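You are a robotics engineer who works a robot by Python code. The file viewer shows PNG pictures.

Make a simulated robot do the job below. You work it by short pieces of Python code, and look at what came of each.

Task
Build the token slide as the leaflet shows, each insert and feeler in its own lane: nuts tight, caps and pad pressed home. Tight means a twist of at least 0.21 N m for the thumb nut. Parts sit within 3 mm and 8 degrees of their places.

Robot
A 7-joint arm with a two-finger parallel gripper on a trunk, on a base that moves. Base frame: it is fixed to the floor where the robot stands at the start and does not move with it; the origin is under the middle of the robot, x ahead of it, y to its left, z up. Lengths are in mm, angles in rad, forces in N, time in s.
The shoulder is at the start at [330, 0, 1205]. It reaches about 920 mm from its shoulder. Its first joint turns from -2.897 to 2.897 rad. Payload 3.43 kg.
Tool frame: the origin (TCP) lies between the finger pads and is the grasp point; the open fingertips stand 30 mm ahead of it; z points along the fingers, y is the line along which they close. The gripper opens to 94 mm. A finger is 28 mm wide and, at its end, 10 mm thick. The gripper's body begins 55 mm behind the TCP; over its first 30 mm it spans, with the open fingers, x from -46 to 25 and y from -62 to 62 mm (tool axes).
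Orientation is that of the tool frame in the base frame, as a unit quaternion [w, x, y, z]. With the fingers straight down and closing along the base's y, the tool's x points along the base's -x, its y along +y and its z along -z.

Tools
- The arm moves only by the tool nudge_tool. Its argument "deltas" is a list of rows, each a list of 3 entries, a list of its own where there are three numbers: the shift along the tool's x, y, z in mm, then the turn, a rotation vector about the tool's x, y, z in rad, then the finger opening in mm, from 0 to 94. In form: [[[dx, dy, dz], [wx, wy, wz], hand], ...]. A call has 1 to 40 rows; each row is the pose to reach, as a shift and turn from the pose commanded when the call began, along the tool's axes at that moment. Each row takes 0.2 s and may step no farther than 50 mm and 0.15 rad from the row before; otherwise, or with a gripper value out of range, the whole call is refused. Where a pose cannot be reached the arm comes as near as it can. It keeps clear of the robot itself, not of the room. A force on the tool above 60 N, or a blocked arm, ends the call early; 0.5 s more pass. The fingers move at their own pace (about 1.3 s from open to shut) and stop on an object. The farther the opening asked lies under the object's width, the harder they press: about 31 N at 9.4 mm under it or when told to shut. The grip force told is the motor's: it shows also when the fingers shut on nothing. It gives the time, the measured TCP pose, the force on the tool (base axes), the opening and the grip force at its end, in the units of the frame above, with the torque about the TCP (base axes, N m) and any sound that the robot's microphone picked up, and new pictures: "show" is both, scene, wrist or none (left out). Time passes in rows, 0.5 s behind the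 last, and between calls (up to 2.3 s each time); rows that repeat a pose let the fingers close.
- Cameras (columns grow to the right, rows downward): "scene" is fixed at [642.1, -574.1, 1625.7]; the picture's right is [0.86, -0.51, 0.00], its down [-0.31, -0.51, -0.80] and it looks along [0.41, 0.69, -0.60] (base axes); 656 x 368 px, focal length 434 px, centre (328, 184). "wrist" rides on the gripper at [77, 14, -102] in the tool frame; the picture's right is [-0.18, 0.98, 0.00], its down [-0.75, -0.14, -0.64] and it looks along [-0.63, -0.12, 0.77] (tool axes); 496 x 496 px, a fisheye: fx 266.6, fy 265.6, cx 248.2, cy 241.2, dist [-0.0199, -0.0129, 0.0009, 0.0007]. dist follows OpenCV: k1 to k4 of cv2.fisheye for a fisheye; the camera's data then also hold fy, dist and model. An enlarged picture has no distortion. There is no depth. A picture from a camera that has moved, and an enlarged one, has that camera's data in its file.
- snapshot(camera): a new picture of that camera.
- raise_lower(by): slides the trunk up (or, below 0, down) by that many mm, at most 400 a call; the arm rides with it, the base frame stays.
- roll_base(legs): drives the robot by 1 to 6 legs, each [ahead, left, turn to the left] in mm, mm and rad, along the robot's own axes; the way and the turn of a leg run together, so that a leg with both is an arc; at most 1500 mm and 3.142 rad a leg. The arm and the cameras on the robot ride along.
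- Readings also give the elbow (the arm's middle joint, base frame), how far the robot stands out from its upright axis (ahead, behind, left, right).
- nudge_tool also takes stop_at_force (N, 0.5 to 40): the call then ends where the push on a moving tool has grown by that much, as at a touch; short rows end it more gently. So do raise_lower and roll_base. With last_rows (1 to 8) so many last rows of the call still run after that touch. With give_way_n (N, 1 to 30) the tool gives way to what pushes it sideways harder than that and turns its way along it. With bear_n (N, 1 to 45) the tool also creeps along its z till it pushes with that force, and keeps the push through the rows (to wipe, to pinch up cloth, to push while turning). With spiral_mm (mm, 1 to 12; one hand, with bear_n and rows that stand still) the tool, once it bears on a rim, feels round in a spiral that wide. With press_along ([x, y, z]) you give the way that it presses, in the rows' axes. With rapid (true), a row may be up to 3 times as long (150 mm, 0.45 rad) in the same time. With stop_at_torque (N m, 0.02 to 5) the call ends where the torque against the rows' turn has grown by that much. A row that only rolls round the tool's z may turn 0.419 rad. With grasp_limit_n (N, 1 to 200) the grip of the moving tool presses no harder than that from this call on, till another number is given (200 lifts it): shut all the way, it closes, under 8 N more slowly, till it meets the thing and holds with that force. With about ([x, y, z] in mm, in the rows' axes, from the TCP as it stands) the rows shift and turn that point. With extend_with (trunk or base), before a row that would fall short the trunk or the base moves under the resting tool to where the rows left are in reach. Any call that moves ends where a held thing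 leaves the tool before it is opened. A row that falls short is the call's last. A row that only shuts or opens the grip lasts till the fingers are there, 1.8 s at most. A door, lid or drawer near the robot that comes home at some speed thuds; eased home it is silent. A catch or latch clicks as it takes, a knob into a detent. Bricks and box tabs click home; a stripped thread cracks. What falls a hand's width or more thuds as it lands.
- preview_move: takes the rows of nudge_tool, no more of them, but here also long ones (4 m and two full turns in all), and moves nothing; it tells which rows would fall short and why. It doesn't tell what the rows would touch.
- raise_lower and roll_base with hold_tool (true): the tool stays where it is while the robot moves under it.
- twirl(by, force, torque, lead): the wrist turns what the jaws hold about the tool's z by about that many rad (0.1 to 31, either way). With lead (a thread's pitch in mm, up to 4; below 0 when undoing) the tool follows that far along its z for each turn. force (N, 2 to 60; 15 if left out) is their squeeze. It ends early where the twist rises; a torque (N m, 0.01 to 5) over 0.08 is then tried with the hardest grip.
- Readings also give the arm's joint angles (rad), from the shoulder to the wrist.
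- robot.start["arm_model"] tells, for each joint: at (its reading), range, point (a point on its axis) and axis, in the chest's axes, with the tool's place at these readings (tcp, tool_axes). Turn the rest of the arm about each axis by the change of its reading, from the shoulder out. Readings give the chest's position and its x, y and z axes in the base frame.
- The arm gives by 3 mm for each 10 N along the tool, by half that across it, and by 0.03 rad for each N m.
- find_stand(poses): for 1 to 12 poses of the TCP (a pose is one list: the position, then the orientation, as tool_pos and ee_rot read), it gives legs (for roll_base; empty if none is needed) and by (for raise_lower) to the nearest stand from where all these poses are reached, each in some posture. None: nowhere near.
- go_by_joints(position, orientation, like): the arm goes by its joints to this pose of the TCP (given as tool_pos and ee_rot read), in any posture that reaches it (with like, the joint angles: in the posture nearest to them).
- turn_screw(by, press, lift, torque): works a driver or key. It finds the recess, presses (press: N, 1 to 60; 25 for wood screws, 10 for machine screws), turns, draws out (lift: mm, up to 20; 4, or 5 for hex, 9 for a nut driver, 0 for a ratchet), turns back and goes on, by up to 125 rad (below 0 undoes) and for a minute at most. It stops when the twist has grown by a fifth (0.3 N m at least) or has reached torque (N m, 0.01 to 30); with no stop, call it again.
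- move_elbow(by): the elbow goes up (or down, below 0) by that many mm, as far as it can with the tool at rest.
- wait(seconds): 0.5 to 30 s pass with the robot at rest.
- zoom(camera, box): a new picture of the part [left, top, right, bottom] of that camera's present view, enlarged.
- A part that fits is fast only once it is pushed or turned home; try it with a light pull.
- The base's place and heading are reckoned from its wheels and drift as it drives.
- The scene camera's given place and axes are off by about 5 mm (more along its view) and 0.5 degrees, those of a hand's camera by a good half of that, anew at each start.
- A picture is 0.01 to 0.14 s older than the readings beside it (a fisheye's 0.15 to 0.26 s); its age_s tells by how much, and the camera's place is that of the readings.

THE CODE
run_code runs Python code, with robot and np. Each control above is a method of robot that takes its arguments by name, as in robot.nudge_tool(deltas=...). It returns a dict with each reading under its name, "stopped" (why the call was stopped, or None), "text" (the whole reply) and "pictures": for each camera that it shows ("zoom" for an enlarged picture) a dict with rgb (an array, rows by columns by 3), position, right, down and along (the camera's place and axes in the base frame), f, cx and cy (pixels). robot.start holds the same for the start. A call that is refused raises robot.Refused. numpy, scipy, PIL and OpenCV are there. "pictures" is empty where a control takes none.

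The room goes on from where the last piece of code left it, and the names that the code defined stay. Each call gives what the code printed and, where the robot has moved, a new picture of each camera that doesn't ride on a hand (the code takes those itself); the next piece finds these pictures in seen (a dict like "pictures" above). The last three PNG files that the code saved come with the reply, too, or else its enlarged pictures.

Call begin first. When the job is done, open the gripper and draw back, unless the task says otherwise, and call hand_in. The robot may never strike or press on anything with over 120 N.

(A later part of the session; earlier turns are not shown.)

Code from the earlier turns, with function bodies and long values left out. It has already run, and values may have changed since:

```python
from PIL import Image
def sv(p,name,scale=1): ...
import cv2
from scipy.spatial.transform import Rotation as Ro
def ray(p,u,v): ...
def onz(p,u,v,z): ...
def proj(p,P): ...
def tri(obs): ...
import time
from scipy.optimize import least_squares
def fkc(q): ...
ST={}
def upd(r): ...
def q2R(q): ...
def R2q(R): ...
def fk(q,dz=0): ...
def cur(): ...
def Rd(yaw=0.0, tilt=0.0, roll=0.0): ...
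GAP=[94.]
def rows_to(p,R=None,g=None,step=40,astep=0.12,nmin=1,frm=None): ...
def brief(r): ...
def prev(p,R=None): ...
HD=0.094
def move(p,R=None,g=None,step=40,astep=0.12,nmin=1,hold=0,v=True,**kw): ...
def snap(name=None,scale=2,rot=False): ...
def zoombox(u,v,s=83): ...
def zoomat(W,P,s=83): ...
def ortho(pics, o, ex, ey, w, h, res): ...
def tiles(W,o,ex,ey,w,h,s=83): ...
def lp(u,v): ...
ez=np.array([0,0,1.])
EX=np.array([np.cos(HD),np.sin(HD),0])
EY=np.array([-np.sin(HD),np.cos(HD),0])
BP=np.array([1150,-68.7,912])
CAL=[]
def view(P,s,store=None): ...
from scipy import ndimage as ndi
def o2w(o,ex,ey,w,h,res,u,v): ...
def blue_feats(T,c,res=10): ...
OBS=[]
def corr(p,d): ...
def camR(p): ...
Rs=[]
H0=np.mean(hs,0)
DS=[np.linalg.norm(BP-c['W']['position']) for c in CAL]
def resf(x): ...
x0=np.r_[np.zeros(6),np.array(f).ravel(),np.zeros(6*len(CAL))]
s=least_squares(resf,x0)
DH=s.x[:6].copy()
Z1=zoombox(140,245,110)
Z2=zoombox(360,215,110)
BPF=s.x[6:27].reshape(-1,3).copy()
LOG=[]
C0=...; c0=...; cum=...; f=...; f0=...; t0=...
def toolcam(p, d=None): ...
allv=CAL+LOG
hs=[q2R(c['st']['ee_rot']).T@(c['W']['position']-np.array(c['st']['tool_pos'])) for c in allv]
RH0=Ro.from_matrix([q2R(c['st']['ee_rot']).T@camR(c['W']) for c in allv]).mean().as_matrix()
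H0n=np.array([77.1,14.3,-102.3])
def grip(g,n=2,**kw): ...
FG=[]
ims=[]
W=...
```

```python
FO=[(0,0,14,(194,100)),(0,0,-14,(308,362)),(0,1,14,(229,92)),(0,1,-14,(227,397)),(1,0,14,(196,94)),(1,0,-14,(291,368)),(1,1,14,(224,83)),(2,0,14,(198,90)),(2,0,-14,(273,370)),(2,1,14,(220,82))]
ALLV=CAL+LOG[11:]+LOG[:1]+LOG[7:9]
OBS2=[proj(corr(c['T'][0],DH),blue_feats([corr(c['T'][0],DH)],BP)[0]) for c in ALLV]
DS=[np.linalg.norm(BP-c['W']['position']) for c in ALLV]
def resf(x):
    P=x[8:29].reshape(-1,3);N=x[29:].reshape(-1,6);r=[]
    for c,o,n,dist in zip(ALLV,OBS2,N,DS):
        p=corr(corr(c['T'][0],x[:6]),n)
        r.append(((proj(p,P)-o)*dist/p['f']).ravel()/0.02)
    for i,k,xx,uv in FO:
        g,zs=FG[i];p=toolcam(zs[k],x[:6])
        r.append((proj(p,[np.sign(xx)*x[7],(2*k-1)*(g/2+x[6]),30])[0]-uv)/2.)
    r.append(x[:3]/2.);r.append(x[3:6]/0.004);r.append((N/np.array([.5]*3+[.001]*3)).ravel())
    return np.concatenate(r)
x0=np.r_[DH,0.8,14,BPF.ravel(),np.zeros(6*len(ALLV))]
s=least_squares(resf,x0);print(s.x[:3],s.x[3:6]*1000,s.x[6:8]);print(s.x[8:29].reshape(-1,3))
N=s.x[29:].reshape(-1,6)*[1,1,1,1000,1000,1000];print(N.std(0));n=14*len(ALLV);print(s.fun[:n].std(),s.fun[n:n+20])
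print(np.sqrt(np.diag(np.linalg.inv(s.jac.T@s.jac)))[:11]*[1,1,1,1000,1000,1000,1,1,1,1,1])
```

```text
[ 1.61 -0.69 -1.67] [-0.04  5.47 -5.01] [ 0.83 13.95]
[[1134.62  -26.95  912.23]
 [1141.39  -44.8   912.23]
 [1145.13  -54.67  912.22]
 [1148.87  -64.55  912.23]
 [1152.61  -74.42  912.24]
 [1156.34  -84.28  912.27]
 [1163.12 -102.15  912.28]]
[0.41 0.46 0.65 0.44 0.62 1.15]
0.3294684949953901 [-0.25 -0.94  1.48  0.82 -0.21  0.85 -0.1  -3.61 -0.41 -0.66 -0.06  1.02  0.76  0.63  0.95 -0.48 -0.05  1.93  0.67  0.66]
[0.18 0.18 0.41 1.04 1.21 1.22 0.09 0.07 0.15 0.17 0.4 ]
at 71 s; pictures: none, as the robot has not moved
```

```python
DH=s.x[:6].copy()
_snap=snap;_zoombox=zoombox
def snap(name=None,scale=2,rot=False): return corr(_snap(name,scale,rot),DH)
def zoombox(u,v,s=83): return corr(_zoombox(u,v,s),DH)
def toolcam(p):
    q=dict(p);q['position']=H0n.copy();q['right'],q['down'],q['along']=RH0[:,0],RH0[:,1],RH0[:,2]
    return corr(q,DH)
HC=toolcam(W);HP=HC['position'];HR=camR(HC)
def tool_from_cam(p):
    R=camR(p)@HR.T;return p['position']-R@HP,R
def tiles(W,o,ex,ey,w,h,s=83):
    P=[np.array(o)+a*np.array(ex)+b*np.array(ey) for a in np.linspace(-w/2,w/2,41) for b in np.linspace(-h/2,h/2,21)]
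    uv=np.clip(proj(W,P),0,495);lo=uv.min(0);hi=uv.max(0)
    ps=[];st=s*0.85
    nu=max(1,int(np.ceil((hi[0]-lo[0])/st)));nv=max(1,int(np.ceil((hi[1]-lo[1])/st)))
    du=(hi[0]-lo[0])/nu;dv=(hi[1]-lo[1])/nv
    for i in range(nu):
        for j in range(nv):
            cu,cv=lo[0]+du*(i+.5),lo[1]+dv*(j+.5)
            if ((abs(uv[:,0]-cu)<=du/2+1)&(abs(uv[:,1]-cv)<=dv/2+1)).any(): ps.append(zoombox(cu,cv,s))
    return ps
def look(o,w,h,s=83,store=None,ex=None,ey=None):
    W=snap();d=dict(W=W,T=tiles(W,o,-EY if ex is None else ex,-EX if ey is None else ey,w,h,s),st=dict(ST))
    if store is not None: store.append(d)
    return d
grip(94)
move([1050,150,1100],Rd(HD),v=False)
VB=[];BC=np.array([978,412,925.])
for p,yaw in [([985,415,1050],0),([1040,415,1060],0),([985,330,1030],1.2),([985,480,1030],-1.2),([980,340,1030],-1.2),([985,470,1030],1.2)]:
    move(p,Rd(HD+yaw),hold=3);print(ST['elbow'],len(look(BC,250,125,90,VB)['T']))
ims=[ortho(c['T'],BC,-EY,-EX,260,130,3) for c in VB]
Image.fromarray(np.vstack([np.hstack(ims[i:i+2]) for i in range(0,6,2)])).save('a.png')
```

```text
t=77.1 p=[985.5, 416.0, 1046.5] q=[0.001, -0.047, 0.999, 0.001] F=[0.09, 0.93, 0.0] T=[0.01, -0.01, -0.02] gap=93.9 gf=0.1 stop=None j=[-1.655, 1.414, 1.792, 1.752, -1.368, -1.37, -0.216]
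[652.1, 483.2, 1328.7] 12
t=78.2 p=[1038.7, 413.6, 1059.6] q=[-0.002, -0.047, 0.999, 0.001] F=[0.01, 0.34, -0.02] T=[-0.01, 0.02, 0.02] gap=93.9 gf=0.0 stop=None j=[-1.518, 1.41, 1.73, 1.614, -1.4, -1.408, -0.206]
[700.9, 477.2, 1329.9] 12
t=80.9 p=[985.6, 329.5, 1031.7] q=[0.0, -0.602, 0.799, -0.002] F=[0.04, -0.29, 0.1] T=[0.02, 0.0, 0.0] gap=93.9 gf=0.1 stop=None j=[-1.613, 1.264, 1.758, 1.923, -1.213, -1.492, -1.634]
[667.4, 468.7, 1275.6] 11
t=85.6 p=[985.1, 480.9, 1029.5] q=[-0.003, 0.525, 0.851, -0.001] F=[-0.18, -0.02, 0.08] T=[-0.03, 0.01, -0.02] gap=93.9 gf=0.0 stop=None j=[-1.648, 1.447, 1.857, 1.541, -1.45, -1.274, 1.187]
[651.5, 482.4, 1339.3] 9
t=87.1 p=[980.3, 340.6, 1029.9] q=[0.0, 0.526, 0.851, 0.0] F=[-0.24, -0.5, -0.02] T=[-0.02, -0.02, 0.01] gap=93.9 gf=0.2 stop=None j=[-1.581, 1.442, 1.895, 1.908, -1.332, -1.297, 0.737]
[679.4, 481.1, 1337.6] 9
t=92.0 p=[984.7, 469.0, 1030.0] q=[-0.001, -0.605, 0.796, -0.002] F=[-0.04, -0.14, -0.38] T=[0.03, -0.02, -0.01] gap=93.9 gf=0.0 stop=None j=[-1.693, 1.292, 1.686, 1.59, -1.29, -1.449, -1.218]
[639.5, 470.0, 1289.8] 15
at 92 s; pictures: scene, a.png
```

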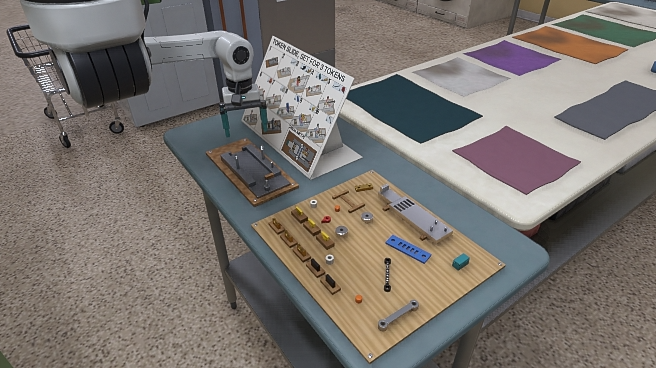

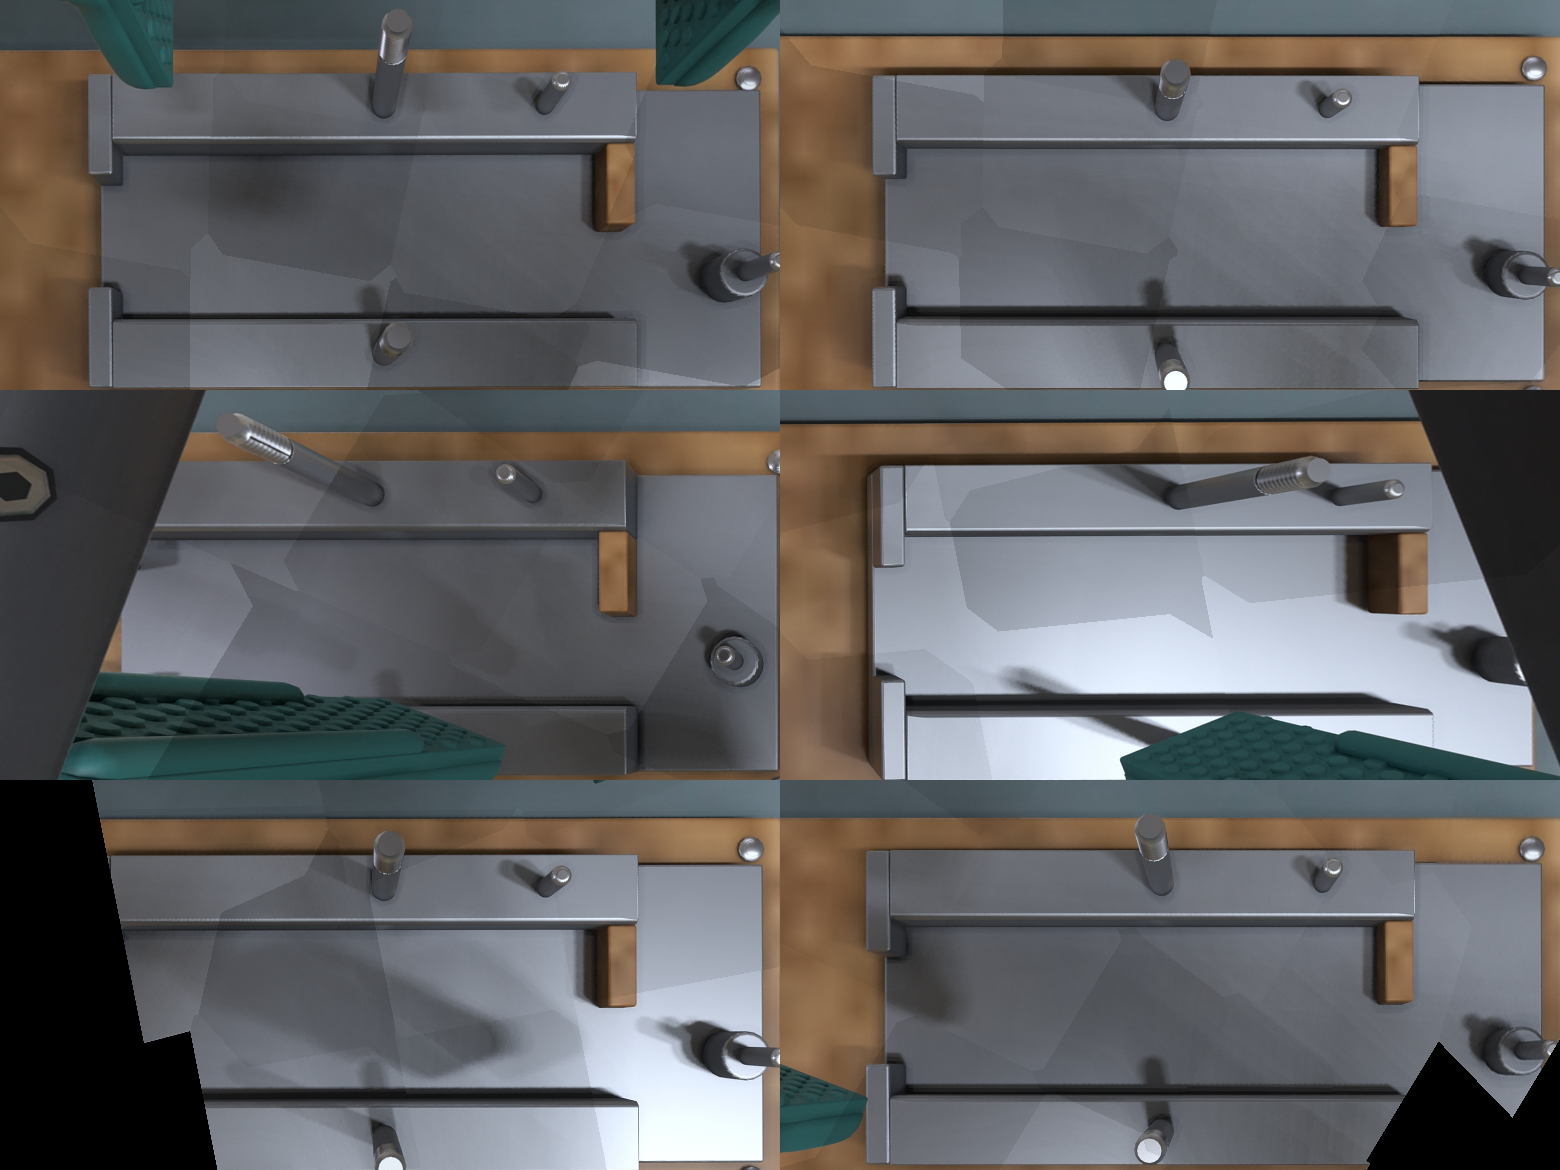

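```python
def trio(views,o,w,h,res,pts,ex=None,ey=None):
    ex=-EY if ex is None else ex;ey=-EX if ey is None else ey
    obs=[]
    for i,(u,v) in pts.items():
        P=o2w(o,ex,ey,w,h,res,u,v);Wv=views[i]['W'];obs.append((Wv,*proj(Wv,P)[0]))
    return tri(obs)
pp=dict(far={0:(397,22),1:(395,72),2:(232,37),3:(535,82),4:(390,63),5:(370,46)},near={0:(397,336),1:(396,381),4:(390,387),5:(370,370)},
pawl={0:(562,80),1:(562,97),2:(505,83),3:(613,99),4:(561,95),5:(552,88)},post={0:(777,262),1:(775,276),2:(724,265),4:(778,277)},
rail={0:(636,72),1:(638,76),2:(627,71),3:(651,75),4:(638,75),5:(634,72)},stop={0:(635,222),1:(637,225),2:(628,222),3:(647,222),4:(636,225),5:(632,220)},
wall={0:(89,173),1:(93,174),3:(101,175),5:(87,171)},plate={0:(760,91),1:(764,85),2:(777,86),4:(762,86),5:(761,84)},screw={0:(748,78),1:(753,68),4:(750,69),5:(751,69)})
PP={}
for k,v in pp.items():
    PP[k],e=trio(VB,BC,260,130,3,v);print(k,PP[k],e)
O=(PP['far']+PP['near'])/2
for k in PP: d=PP[k]-O;print(k,round(-d@EY,1),round(d@EX,1),round(PP[k][2],1))
c=VB[0];Image.fromarray(ortho(c['T'],[978,412,929.5],-EY,-EX,260,130,6)).save('a.png')
```

```text
far [1005.66  416.46  977.77] [1.05, 0.59, 0.36, 0.47, 0.09, 1.13]
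near [925.48 408.98 976.84] [0.64, 0.88, 0.55, 1.04]
pawl [1010.57  364.6   947.27] [0.72, 0.72, 0.48, 0.52, 0.4, 0.89]
post [962.49 294.52 946.27] [0.75, 0.31, 0.84, 0.23]
rail [1024.04  335.5   930.16] [0.64, 0.5, 0.59, 0.58, 0.3, 0.84]
stop [975.84 330.98 928.94] [0.58, 0.7, 0.35, 1.01, 0.59, 1.26]
wall [975.01 509.83 930.21] [1.06, 0.7, 0.26, 0.71]
plate [1028.35  287.76  917.83] [0.54, 0.6, 0.45, 0.48, 0.96]
screw [1035.52  288.96  911.97] [0.45, 0.59, 0.22, 0.83]
far 0.0 40.3 977.8
near -0.0 -40.3 976.8
pawl 52.1 40.3 947.3
post 117.4 -14.2 946.3
rail 82.4 51.0 930.2
stop 82.3 2.5 928.9
wall -95.8 18.5 930.2
plate 130.3 50.8 917.8
screw 129.8 58.0 912.0
at 92 s; pictures: a.png
```

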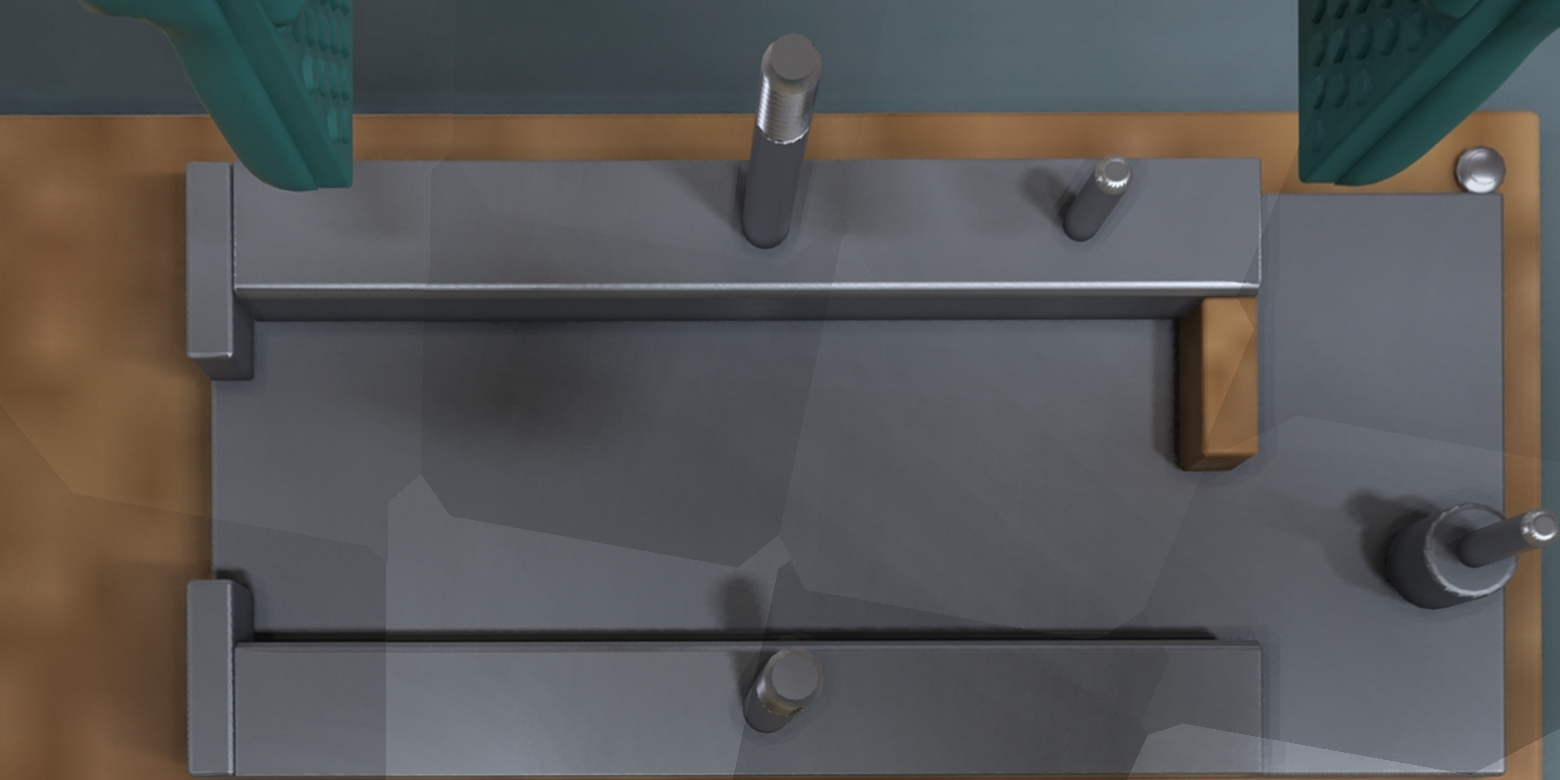

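```python
def E_line(a,b,n,step=3.,m=1.5):
    a=np.array(a,float);b=np.array(b,float);L=np.linalg.norm(b-a);t=(b-a)/L
    k=step if isinstance(step,int) else max(2,int(round(L/step/2))*2)
    P=a+np.linspace(m,L-m,k)[:,None]*t
    return P,np.tile(t,(k,1)),np.tile(np.array(n,float),(k,1))
def E_circ(c,r,k=24,a0=0,a1=2*np.pi):
    a=a0+(np.arange(k)+.5)/k*(a1-a0);N=np.stack([np.cos(a),np.sin(a),0*a],1)
    return np.array(c,float)+r*N,np.stack([-np.sin(a),np.cos(a),0*a],1),N
def E_limb(c,r,z0,z1,cam,k=6):
    d=np.array(cam[:2])-np.array(c[:2]);D=np.linalg.norm(d);ph=np.arctan2(d[1],d[0]);al=np.arccos(min(r/D,0.999));out=[]
    for s in(-1,1):
        n=np.array([np.cos(ph+s*al),np.sin(ph+s*al),0]);b=np.array([c[0],c[1],0])+r*n
        out.append(E_line(b+[0,0,z0],b+[0,0,z1],n,int(k),0))
    return out
def cat(es): return [np.concatenate([e[i] for e in es]) for i in range(3)]
def rz(a): return Ro.from_euler('z',a).as_matrix()
def posed(fn):
    # fn(q,camlocal)->edges in part frame ; pose q: x,y,z,yaw,(rx,ry)
    def f(q,cam):
        R=rz(q['yaw'])@Ro.from_rotvec([q.get('rx',0),q.get('ry',0),0]).as_matrix();t=np.array([q['x'],q['y'],q['z']])
        P,T,N=cat(fn(q,R.T@(cam-t)));return P@R.T+t,T@R.T,N@R.T
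    return f
def hitbox(o,D,lo,hi,tmax):
    with np.errstate(all='ignore'):
        a=(np.array(lo)-o)/D;b=(np.array(hi)-o)/D
    t0=np.minimum(a,b).max(1);t1=np.maximum(a,b).min(1)
    return (t0<t1)&(t0<tmax)&(t1>0)
def hidden(view,Wc,P,mg=1.0):
    p,R=tool_from_cam(Wc);Pt=(P-p)@R;D=Pt-HP;g=view['st']['finger_gap']/2;h=np.zeros(len(P),bool)
    for s in(-1,1):
        for (y0,y1,z0,z1) in((g-mg*.5,g+10+mg,-60,30+mg),(g-2.5,g+16+mg,-60,16)):
            h|=hitbox(HP,D,[-14-mg,min(s*y0,s*y1),z0],[14+mg,max(s*y0,s*y1),z1],1)
    h|=hitbox(HP,D,[-46,-64,-90],[27,64,-50],1)
    for lo,hi in view.get('boxes',[]): h|=hitbox(HP,D,lo,hi,1)
    return h
def setcam(p,Wc):
    q=dict(p)
    for k in('position','right','down','along'):q[k]=Wc[k]
    return q
def measure(view,Wc,P,T,N,rng,thr=6):
    n=len(P);S=np.arange(-rng-.5,rng+.5001,0.05);tt=np.linspace(-.5,.5,5)
    best=np.full(n,-1.);prof=np.zeros((n,len(S),3));
    for t in view['T']:
        p=setcam(t,Wc);H,Wd=p['rgb'].shape[:2];m=np.full(n,1e9)
        for sg in(-1,1):
            uv=proj(p,P+sg*(rng+.6)*N);m=np.minimum(m,np.minimum(np.minimum(uv[:,0],Wd-1-uv[:,0]),np.minimum(uv[:,1],H-1-uv[:,1])))
        k=np.where((m>best)&(m>3))[0]
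        if not len(k):continue
        G=P[k,None,None]+S[None,:,None,None]*N[k,None,None]+tt[None,None,:,None]*T[k,None,None]
        uv=proj(p,G.reshape(-1,3)).reshape(len(k),-1,2).astype(np.float32)-0.5
        im=cv2.remap(p['rgb'].astype(np.float32),uv[...,0],uv[...,1],cv2.INTER_LINEAR).reshape(len(k),len(S),5,3).mean(2)
        prof[k]=im;best[k]=m[k]
    g=np.linalg.norm(ndi.gaussian_filter1d(prof,2.,axis=1,order=1),axis=2)*10
    pk=np.zeros_like(g,bool);pk[:,1:-1]=(g[:,1:-1]>=g[:,:-2])&(g[:,1:-1]>g[:,2:])
    sc=g*pk*np.exp(-.5*(S/(rng*.7))**2)*(abs(S)<=rng);i=np.clip(sc.argmax(1),1,len(S)-2);ar=np.arange(n)
    a,b,c=g[ar,i-1],g[ar,i],g[ar,i+1];s=S[i]+0.05*np.clip(.5*(a-c)/np.minimum(a-2*b+c,-1e-9),-1,1)
    ok=(best>0)&(sc.max(1)>0)&(b>thr)&~hidden(view,Wc,P)
    X=P+s[:,None]*N;d=(X-Wc['position'])@camR(Wc);d/=np.linalg.norm(d,axis=1)[:,None]
    return d,ok,np.sqrt(np.clip(b/40,0.1,1))
CS=np.array([.45,.45,.65,.0008,.0008,.0012])
def fit(model,q,free,views,camfree=True,rngs=(2,1,.5,.4),sig=0.12,v=True,keep=True,thr=6):
    q=dict(q);ks=list(free);q0=np.array([q[k] for k in ks],float);ps=np.array([free[k] for k in ks],float)
    nv=len(views);x=np.r_[np.zeros(len(ks)),np.concatenate([vw.get('n',np.zeros(6))/CS for vw in views]) if camfree else []]
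    def un(x):
        qq=dict(q);qq.update(zip(ks,q0+x[:len(ks)]*ps))
        Ws=[corr(vw['W'],x[len(ks)+6*i:len(ks)+6*i+6]*CS if camfree else vw.get('n',np.zeros(6))) for i,vw in enumerate(views)]
        return qq,Ws
    for rng in rngs:
        qq,Ws=un(x);cams=[w['position'] for w in Ws]
        M=[measure(vw,w,*model(qq,c),rng,thr) for vw,w,c in zip(views,Ws,cams)]
        def raw(x):
            qq,Ws=un(x);r=[]
            for w,c,(d,ok,wt) in zip(Ws,cams,M):
                P,T,N=model(qq,c);m=np.cross(d[ok]@camR(w).T,T[ok]);m/=np.linalg.norm(m,axis=1)[:,None]
                r.append(((P[ok]-w['position'])*m).sum(1))
            return np.concatenate(r)
        wts=np.concatenate([wt[ok] for d,ok,wt in M]);c=max(rng*.3,.1)
        for it in range(4):
            r0=raw(x);w=wts/np.sqrt(1+(r0/c)**2)/sig if it or rng<1 else wts/sig/np.sqrt(1+(r0/rng)**2)
            J=np.stack([(raw(x+1e-4*np.eye(len(x))[j])-r0)/1e-4 for j in range(len(x))],1) if it==0 else J
            A=(J*w[:,None]).T@(J*w[:,None])+np.eye(len(x));x=x-np.linalg.solve(A,J.T@(w*w*r0)+x)
    qq,Ws=un(x);r0=raw(x);sd=np.sqrt(np.diag(np.linalg.inv(A)))
    if camfree and keep:
        for i,vw in enumerate(views): vw['n']=x[len(ks)+6*i:len(ks)+6*i+6]*CS
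    if v:
        print(f"n={len(r0)} med={np.median(abs(r0)):.3f} in={np.mean(abs(r0)<.15):.2f} |",' '.join(f"{k}={qq[k]:.{4 if ps[j]<.3 else 2}f}({sd[j]*ps[j]:.1g})" for j,k in enumerate(ks)))
        if camfree and v>1:
            for i in range(nv):print('  cam',x[len(ks)+6*i:len(ks)+6*i+6]*CS*[1,1,1,1e3,1e3,1e3])
    return {k:(float(v) if np.isscalar(v) else v) for k,v in qq.items()}
def Wc(vw): return corr(vw['W'],vw.get('n',np.zeros(6)))
def Tc(vw): w=Wc(vw);return [setcam(t,w) for t in vw['T']]
def over(vw,o,w,h,res,mods=(),ex=None,ey=None):
    ex=-EY if ex is None else np.array(ex);ey=-EX if ey is None else np.array(ey)
    im=ortho(Tc(vw),o,ex,ey,w,h,res);C=Wc(vw)['position'];nn=np.cross(ex,ey);o=np.array(o,float)
    for mi,m in enumerate(mods):
        P=m[0](m[1],C)[0] if isinstance(m,tuple) else np.atleast_2d(m)
        X=C+(P-C)*(((o-C)@nn)/((P-C)@nn))[:,None]
        for a,b in zip(((X-o)@ex+w/2)*res-.5,((X-o)@ey+h/2)*res-.5):
            cv2.circle(im,(int(a*16),int(b*16)),20,[(255,0,0),(0,255,0),(255,0,255)][mi%3],-1,cv2.LINE_AA,4)
    return im
def save(im,name='a.png'): Image.fromarray(im).save(name)
def base_e(q,cam):
    e=[];zr=q['zr'];zf=q['zf'];zw=q['zw']
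    for s in(-1,1):
        e.append(E_line([-95,s*q['vo'],zr],[82,s*q['vo'],zr],[0,s,0],30))
        e.append(E_line([q['uw'],s*19,zr],[q['uw'],s*50,zr],[-1,0,0],10))
        e.append(E_line([q['ue'],s*30,zr],[q['ue'],s*50,zr],[1,0,0],7))
        e.append(E_line([100,s*q['vo'],zf],[129,s*q['vo'],zf],[0,s,0],8))
        e.append(E_line([-120,s*q['vw'],zw],[120,s*q['vw'],zw],[0,s,0],30))
        e+=E_limb([0,s*q['vs']],q['rs'],zr+3,zr+25,cam)
        e.append(E_circ([0,s*q['vs'],q['zs']],q['rst'],16))
    e.append(E_line([q['up'],5,zf],[q['up'],50,zf],[1,0,0],10));e.append(E_line([q['up'],-50,zf],[q['up'],-30,zf],[1,0,0],5))
    e.append(E_line([q['ub'],-65,zw],[q['ub'],65,zw],[1,0,0],16))
    e.append(E_line([q['s0'],3,q['zt']],[q['s0'],28,q['zt']],[-1,0,0],8));e.append(E_line([q['s1'],3,q['zt']],[q['s1'],28,q['zt']],[1,0,0],8))
    e.append(E_line([74,q['s2'],q['zt']],[82,q['s2'],q['zt']],[0,-1,0],4))
    e+=E_limb([q['pu'],q['pv']],q['rp'],zr+2,zr+14,cam);e+=E_limb([q['qu'],q['qv']],q['rp'],zr+3,zr+13,cam)
    e+=E_limb([q['qu'],q['qv']],q['rq'],zf+2,zr-2,cam)
    e.append(E_circ([q['pu'],q['pv'],q['pz']],q['rpt'],12));e.append(E_circ([q['qu'],q['qv'],q['qz']],q['rpt'],12))
    return e
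base_m=posed(base_e)
QB=dict(x=O[0],y=O[1],z=0,yaw=HD-np.pi/2,zr=930,zf=917.8,zw=910,vo=51,uw=-95.8,ue=82.4,vw=69.5,vs=40.2,rs=4,zs=977.3,rst=2.9,up=130.3,ub=141,s0=73.3,s1=82.3,s2=2.4,zt=929,pu=52.1,pv=40.2,pz=947,qu=117.4,qv=-14.2,qz=946.5,rp=2.8,rq=8,rpt=1.8)
save(np.vstack([over(VB[i],[978,408,930],270,150,5,[(base_m,QB)]) for i in (0,4)]))
```

```text
at 92 s; pictures: a.png
```

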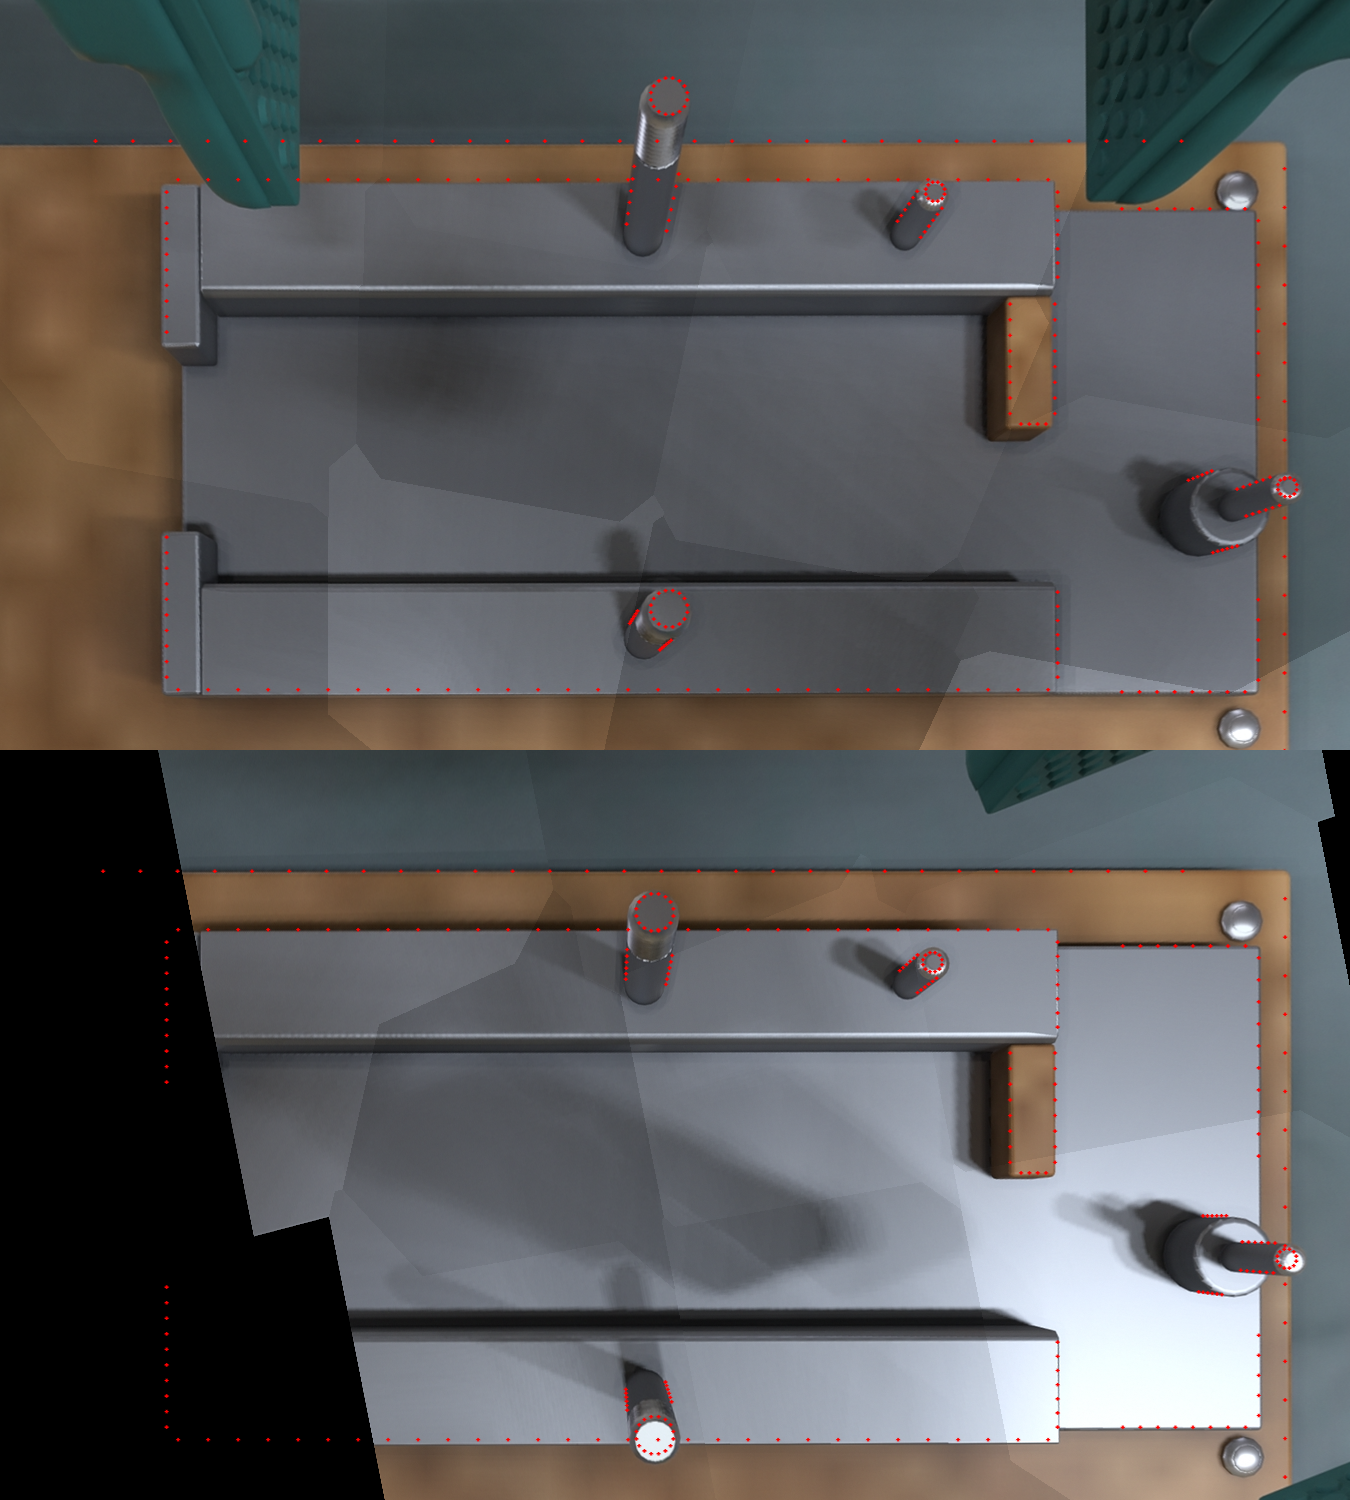

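```python
fr={k:1.0 for k in QB if k not in('z','yaw')};fr['yaw']=0.02
for k in('rs','rst','rp','rq','rpt'):fr[k]=0.31
t0=time.time();QB=fit(base_m,QB,fr,VB,rngs=(1.5,1,.6,.4,.4),v=2);print(time.time()-t0)
save(np.vstack([over(VB[i],[975,360,930],170,130,6,[(base_m,QB)]) for i in (2,3)]))
```

```text
n=1547 med=0.044 in=0.89 | x=965.71(0.2) y=412.63(0.2) zr=930.47(0.3) zf=917.97(0.3) zw=909.32(0.3) vo=51.02(0.08) uw=-96.06(0.1) ue=82.18(0.1) vw=70.09(0.1) vs=40.17(0.06) rs=3.98(0.01) zs=978.62(0.2) rst=2.98(0.01) up=130.05(0.2) ub=142.49(0.2) s0=73.14(0.1) s1=82.16(0.1) s2=2.42(0.03) zt=929.25(0.3) pu=52.14(0.08) pv=40.04(0.07) pz=948.28(0.3) qu=117.48(0.2) qv=-14.09(0.03) qz=947.35(0.3) rp=2.99(0.01) rq=8.00(0.02) rpt=2.11(0.02) yaw=-1.4753(0.0004)
  cam [-0.48  0.47  0.63 -1.4  -0.53  1.46]
  cam [ 0.52  0.51 -0.13  0.76  1.51 -1.69]
  cam [ 0.28 -0.    0.11  0.41 -0.12  0.11]
  cam [-0.04 -0.55  0.4   0.03 -0.79  3.08]
  cam [ 0.32 -0.34  0.75 -0.83  0.78  1.33]
  cam [ 0.57 -0.72 -0.84 -0.33  0.37 -2.07]
8.302926540374756
at 92 s; pictures: a.png
```

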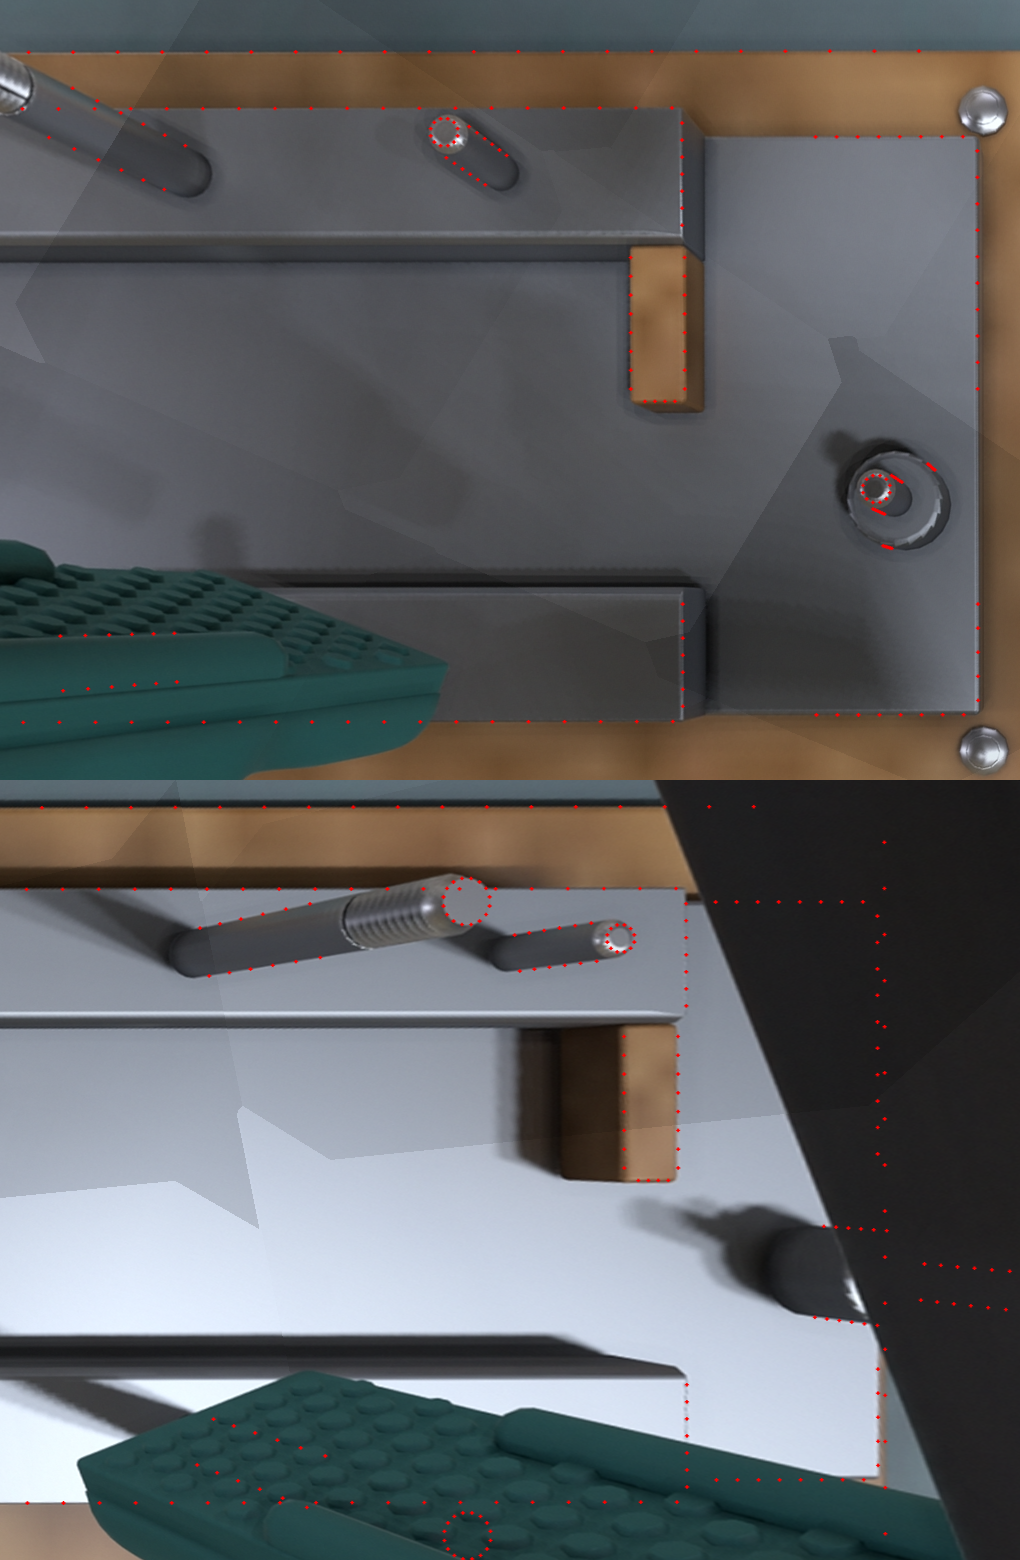

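```python
U=rz(QB['yaw'])[:,0];V=rz(QB['yaw'])[:,1];WO=np.array([QB['x'],QB['y'],0]);YW=QB['yaw']+np.pi/2
def w2(u,v,z): return WO+u*U+v*V+z*ez
def l2(P): d=np.array(P)-WO;return np.array([d@U,d@V,d[2]])
move([1020,300,1080],Rd(HD+.6),v=False)
VS=[];SC=np.array([1238,20,925.])
for p,yaw,tl in [([1235,30,1060],0,0),([1215,-60,1030],0,0),([1215,130,1030],0,0),([1230,-40,1030],1.3,0),([1200,60,1030],-1.3,0),([1200,20,1050],-2.9,0)]:
    move(p,Rd(HD+yaw,tl),hold=3);print(ST['elbow'],len(look(SC,400,100,90,VS)['T']))
ims=[ortho(c['T'],SC,-EY,-EX,420,110,3.6) for c in VS]
save(np.vstack(ims[:3]));save(np.vstack(ims[3:]),'b.png')
```

```text
t=96.9 p=[1237.8, 30.3, 1058.1] q=[-0.002, -0.048, 0.999, -0.001] F=[0.61, -0.55, -0.06] T=[-0.02, 0.02, -0.02] gap=93.9 gf=0.1 stop=None j=[-0.501, 1.344, 1.566, 1.183, -1.353, -1.48, -0.773]
[983.8, 257.2, 1313.1] 10
t=98.2 p=[1213.9, -59.6, 1029.9] q=[-0.002, -0.048, 0.999, -0.001] F=[0.14, -0.2, -0.2] T=[0.04, 0.0, 0.0] gap=93.9 gf=0.2 stop=None j=[-0.335, 1.295, 1.578, 1.161, -1.312, -1.447, -0.925]
[996.5, 199.8, 1293.9] 10
t=100.7 p=[1212.9, 129.1, 1030.4] q=[0.0, -0.047, 0.999, 0.003] F=[-0.22, 0.48, 0.16] T=[-0.04, -0.02, 0.0] gap=93.9 gf=0.1 stop=None j=[-0.735, 1.311, 1.623, 1.302, -1.319, -1.445, -0.672]
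[936.2, 330.5, 1299.3] 10
t=103.6 p=[1230.1, -39.5, 1032.0] q=[0.001, -0.64, 0.769, 0.001] F=[0.41, -0.2, 0.08] T=[-0.01, 0.0, -0.01] gap=93.9 gf=0.0 stop=None j=[-0.354, 1.258, 1.491, 1.124, -1.243, -1.496, -2.147]
[992.9, 206.3, 1283.0] 15
t=108.7 p=[1200.5, 58.9, 1031.2] q=[0.002, 0.566, 0.825, -0.003] F=[0.28, -0.37, -0.32] T=[-0.01, 0.0, -0.02] gap=93.9 gf=0.0 stop=None j=[-0.627, 1.335, 1.681, 1.344, -1.36, -1.396, 0.469]
[957.7, 299.5, 1305.2] 14
t=112.2 p=[1198.1, 21.0, 1048.2] q=[0.0, 0.986, 0.167, 0.001] F=[0.14, 0.09, 0.14] T=[0.03, 0.0, 0.02] gap=93.9 gf=0.1 stop=None j=[-0.543, 1.424, 1.733, 1.353, -1.445, -1.372, 1.983]
[979.9, 274.1, 1331.8] 12
at 112 s; pictures: scene, a.png, b.png
```

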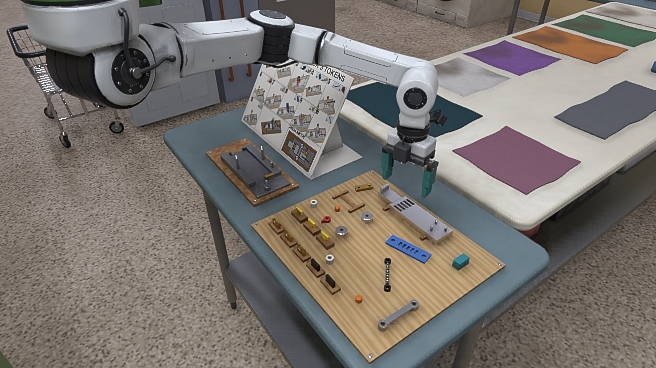

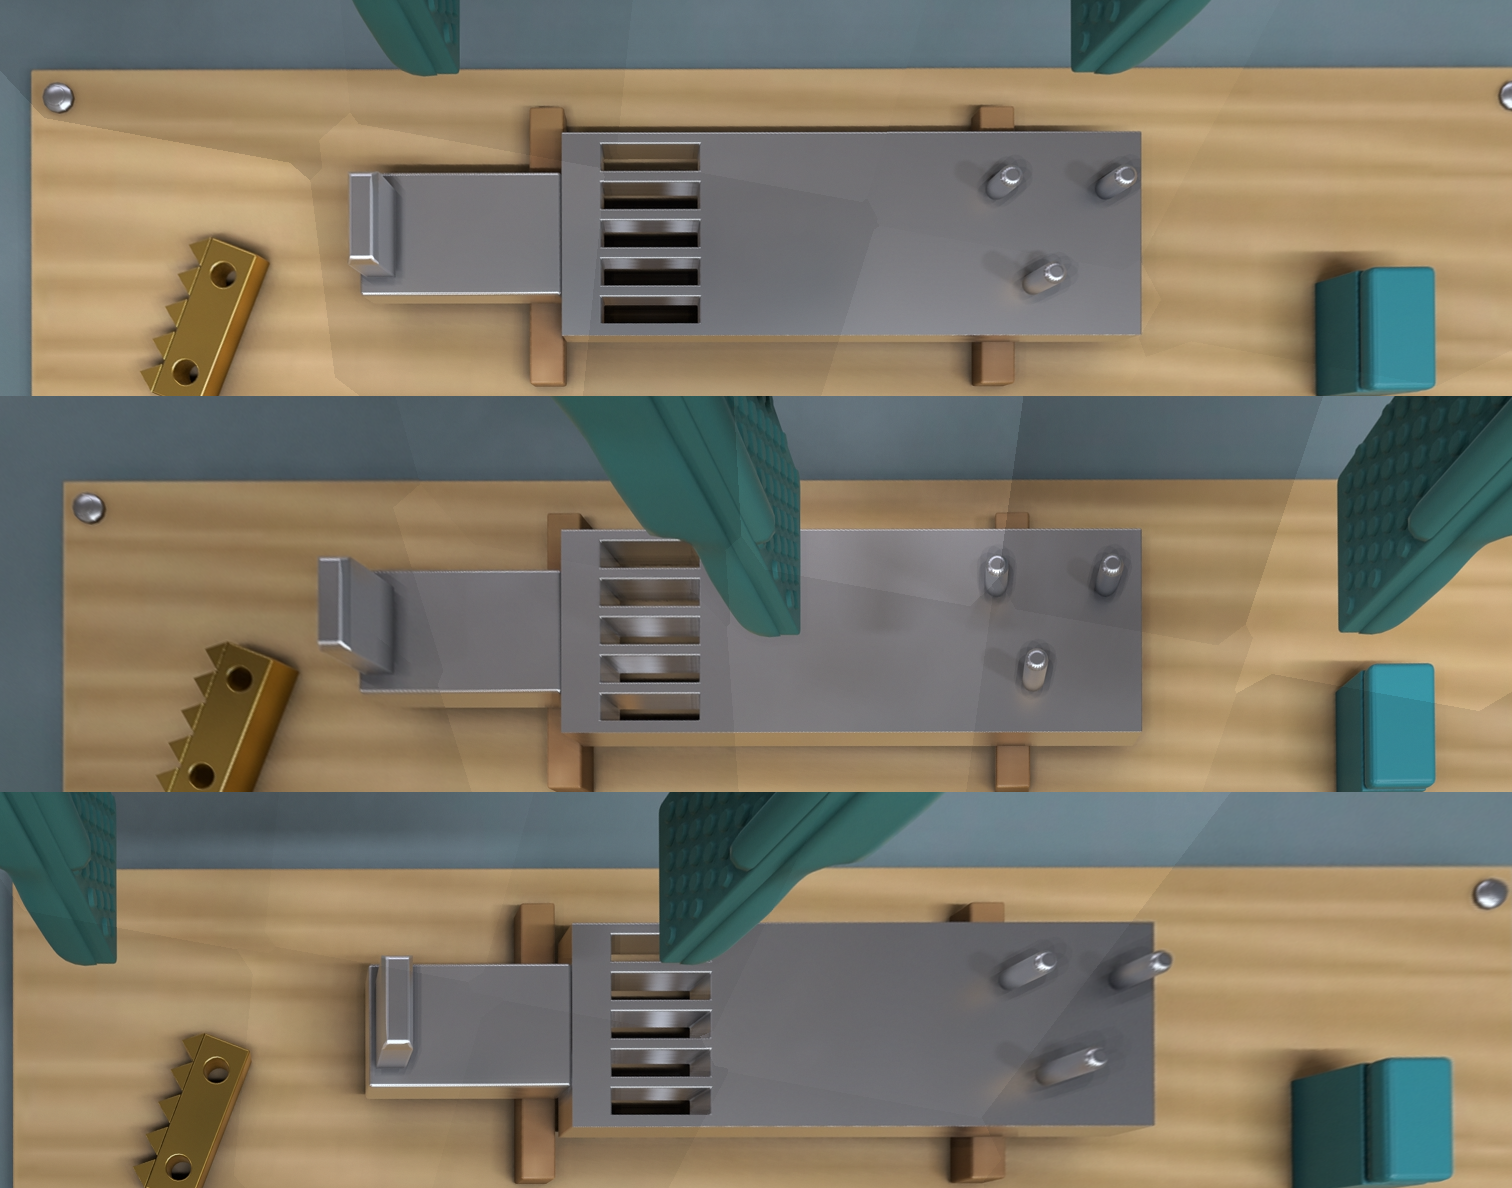

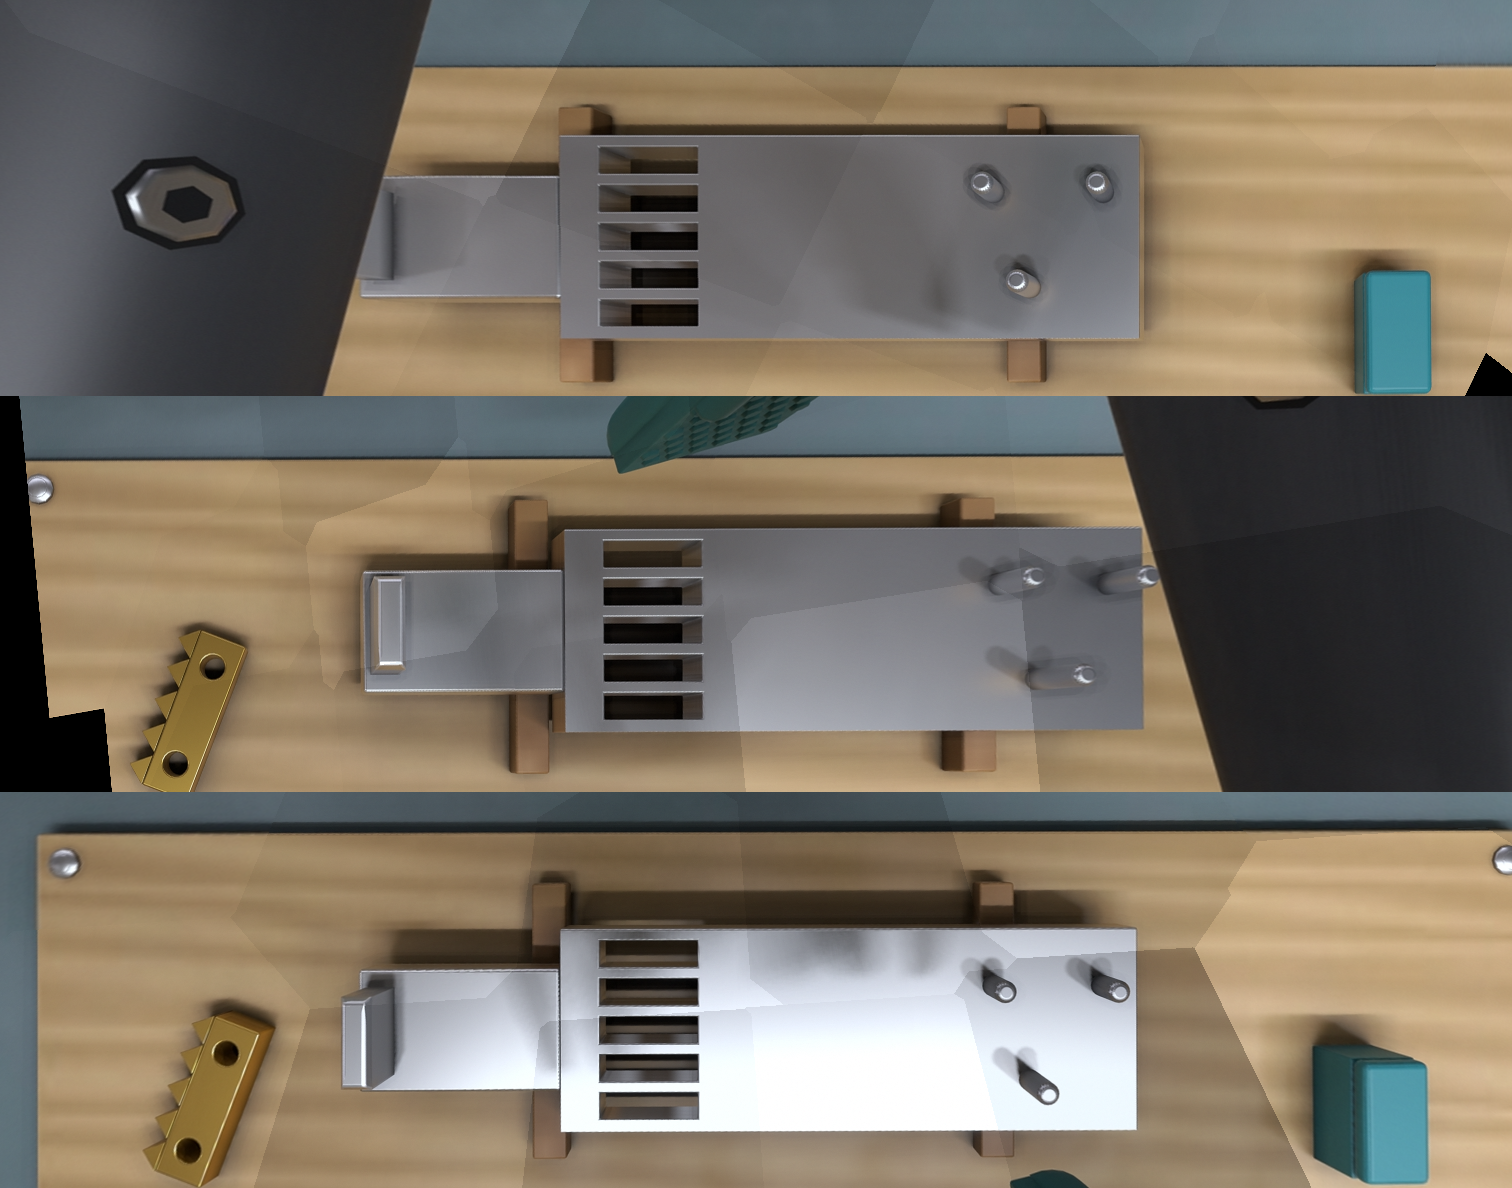

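```python
def E_rect(cx,cy,lx,ly,z,kx=8,ky=4,m=1.):
    a,b=lx/2,ly/2
    return [E_line([cx-a,cy+s*b,z],[cx+a,cy+s*b,z],[0,s,0],int(kx),m) for s in(-1,1)]+[E_line([cx+s*a,cy-b,z],[cx+s*a,cy+b,z],[s,0,0],int(ky),m) for s in(-1,1)]
def slide_e(q,cam):
    e=E_rect(0,0,q['L'],q['Wd'],0,30,14)
    for i in range(5): e+=E_rect(q['ku'],(i-2)*q['kp'],q['kl'],q['kw'],0,6,3,1.5)
    for s in(-1,1): e.append(E_line([-125,s*q['tw']/2,0],[-82,s*q['tw']/2,0],[0,s,0],10))
    e.append(E_line([q['tu'],-16,0],[q['tu'],16,0],[-1,0,0],8))
    for n in '123':
        e+=E_limb([q['u'+n],q['v'+n]],3,1,q['z'+n]-2,cam,5);e.append(E_circ([q['u'+n],q['v'+n],q['z'+n]],q['rt'],12))
    e+=E_rect(q['lu'],0,q['ll'],q['lw'],q['lz'],3,8)
    return e
slide_m=posed(slide_e)
c=SC-EY*26.5-EX*9.7
QS=dict(x=c[0],y=c[1],z=926.3,yaw=HD-np.pi/2,L=160,Wd=56,ku=-56,kp=10.5,kl=27.8,kw=7.8,tw=33,tu=-135.5,u1=40,v1=13.3,z1=9,u2=71,v2=13.3,z2=9,u3=50.5,v3=-14,z3=12,rt=2.1,lu=-130,ll=5,lw=23,lz=14)
QS=fit(slide_m,QS,dict(x=2,y=2,z=2,yaw=.02),VS,rngs=(2.5,1.5,.8))
fr={k:1.0 for k in QS};fr['yaw']=.02;fr['rt']=.31;fr['rx']=fr['ry']=.004;QS['rx']=QS['ry']=0
for k in('z1','z2','z3','lz'):fr[k]=2
QS=fit(slide_m,QS,fr,VS,rngs=(1.5,1,.6,.4,.4),v=2)
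cs=np.array([QS['x'],QS['y'],QS['z']])+EY*28
save(np.vstack([over(VS[i],cs,240,70,6,[(slide_m,QS)]) for i in (1,2,5)]))
```

```text
n=1553 med=0.147 in=0.51 | x=1230.02(0.2) y=-7.85(0.2) z=926.31(0.2) yaw=-1.4778(0.0004)
n=1572 med=0.044 in=0.90 | x=1229.97(0.2) y=-7.52(0.2) z=926.59(0.4) yaw=-1.4757(0.0004) L=159.62(0.2) Wd=56.04(0.09) ku=-55.46(0.09) kp=10.53(0.02) kl=27.40(0.05) kw=7.46(0.02) tw=33.14(0.06) tu=-134.99(0.2) u1=39.81(0.07) v1=12.13(0.03) z1=10.49(0.07) u2=69.97(0.1) v2=12.13(0.03) z2=10.70(0.07) u3=49.88(0.08) v3=-13.99(0.03) z3=13.41(0.08) rt=2.20(0.01) lu=-129.67(0.2) ll=6.04(0.03) lw=21.91(0.07) lz=15.75(0.06) rx=-0.0043(0.0008) ry=-0.0002(0.0007)
  cam [-0.48 -0.21  0.36  0.43 -0.31  0.21]
  cam [ 0.52 -0.2   0.57 -1.16 -0.89  0.33]
  cam [ 0.86 -0.45  0.34  0.99  1.45  0.85]
  cam [-0.62  0.02  0.2  -0.79  1.21 -1.1 ]
  cam [-0.36  0.36 -0.23 -0.42 -0.97  1.23]
  cam [ 0.55  0.58 -0.89  0.41  1.07  1.77]
at 112 s; pictures: a.png
```

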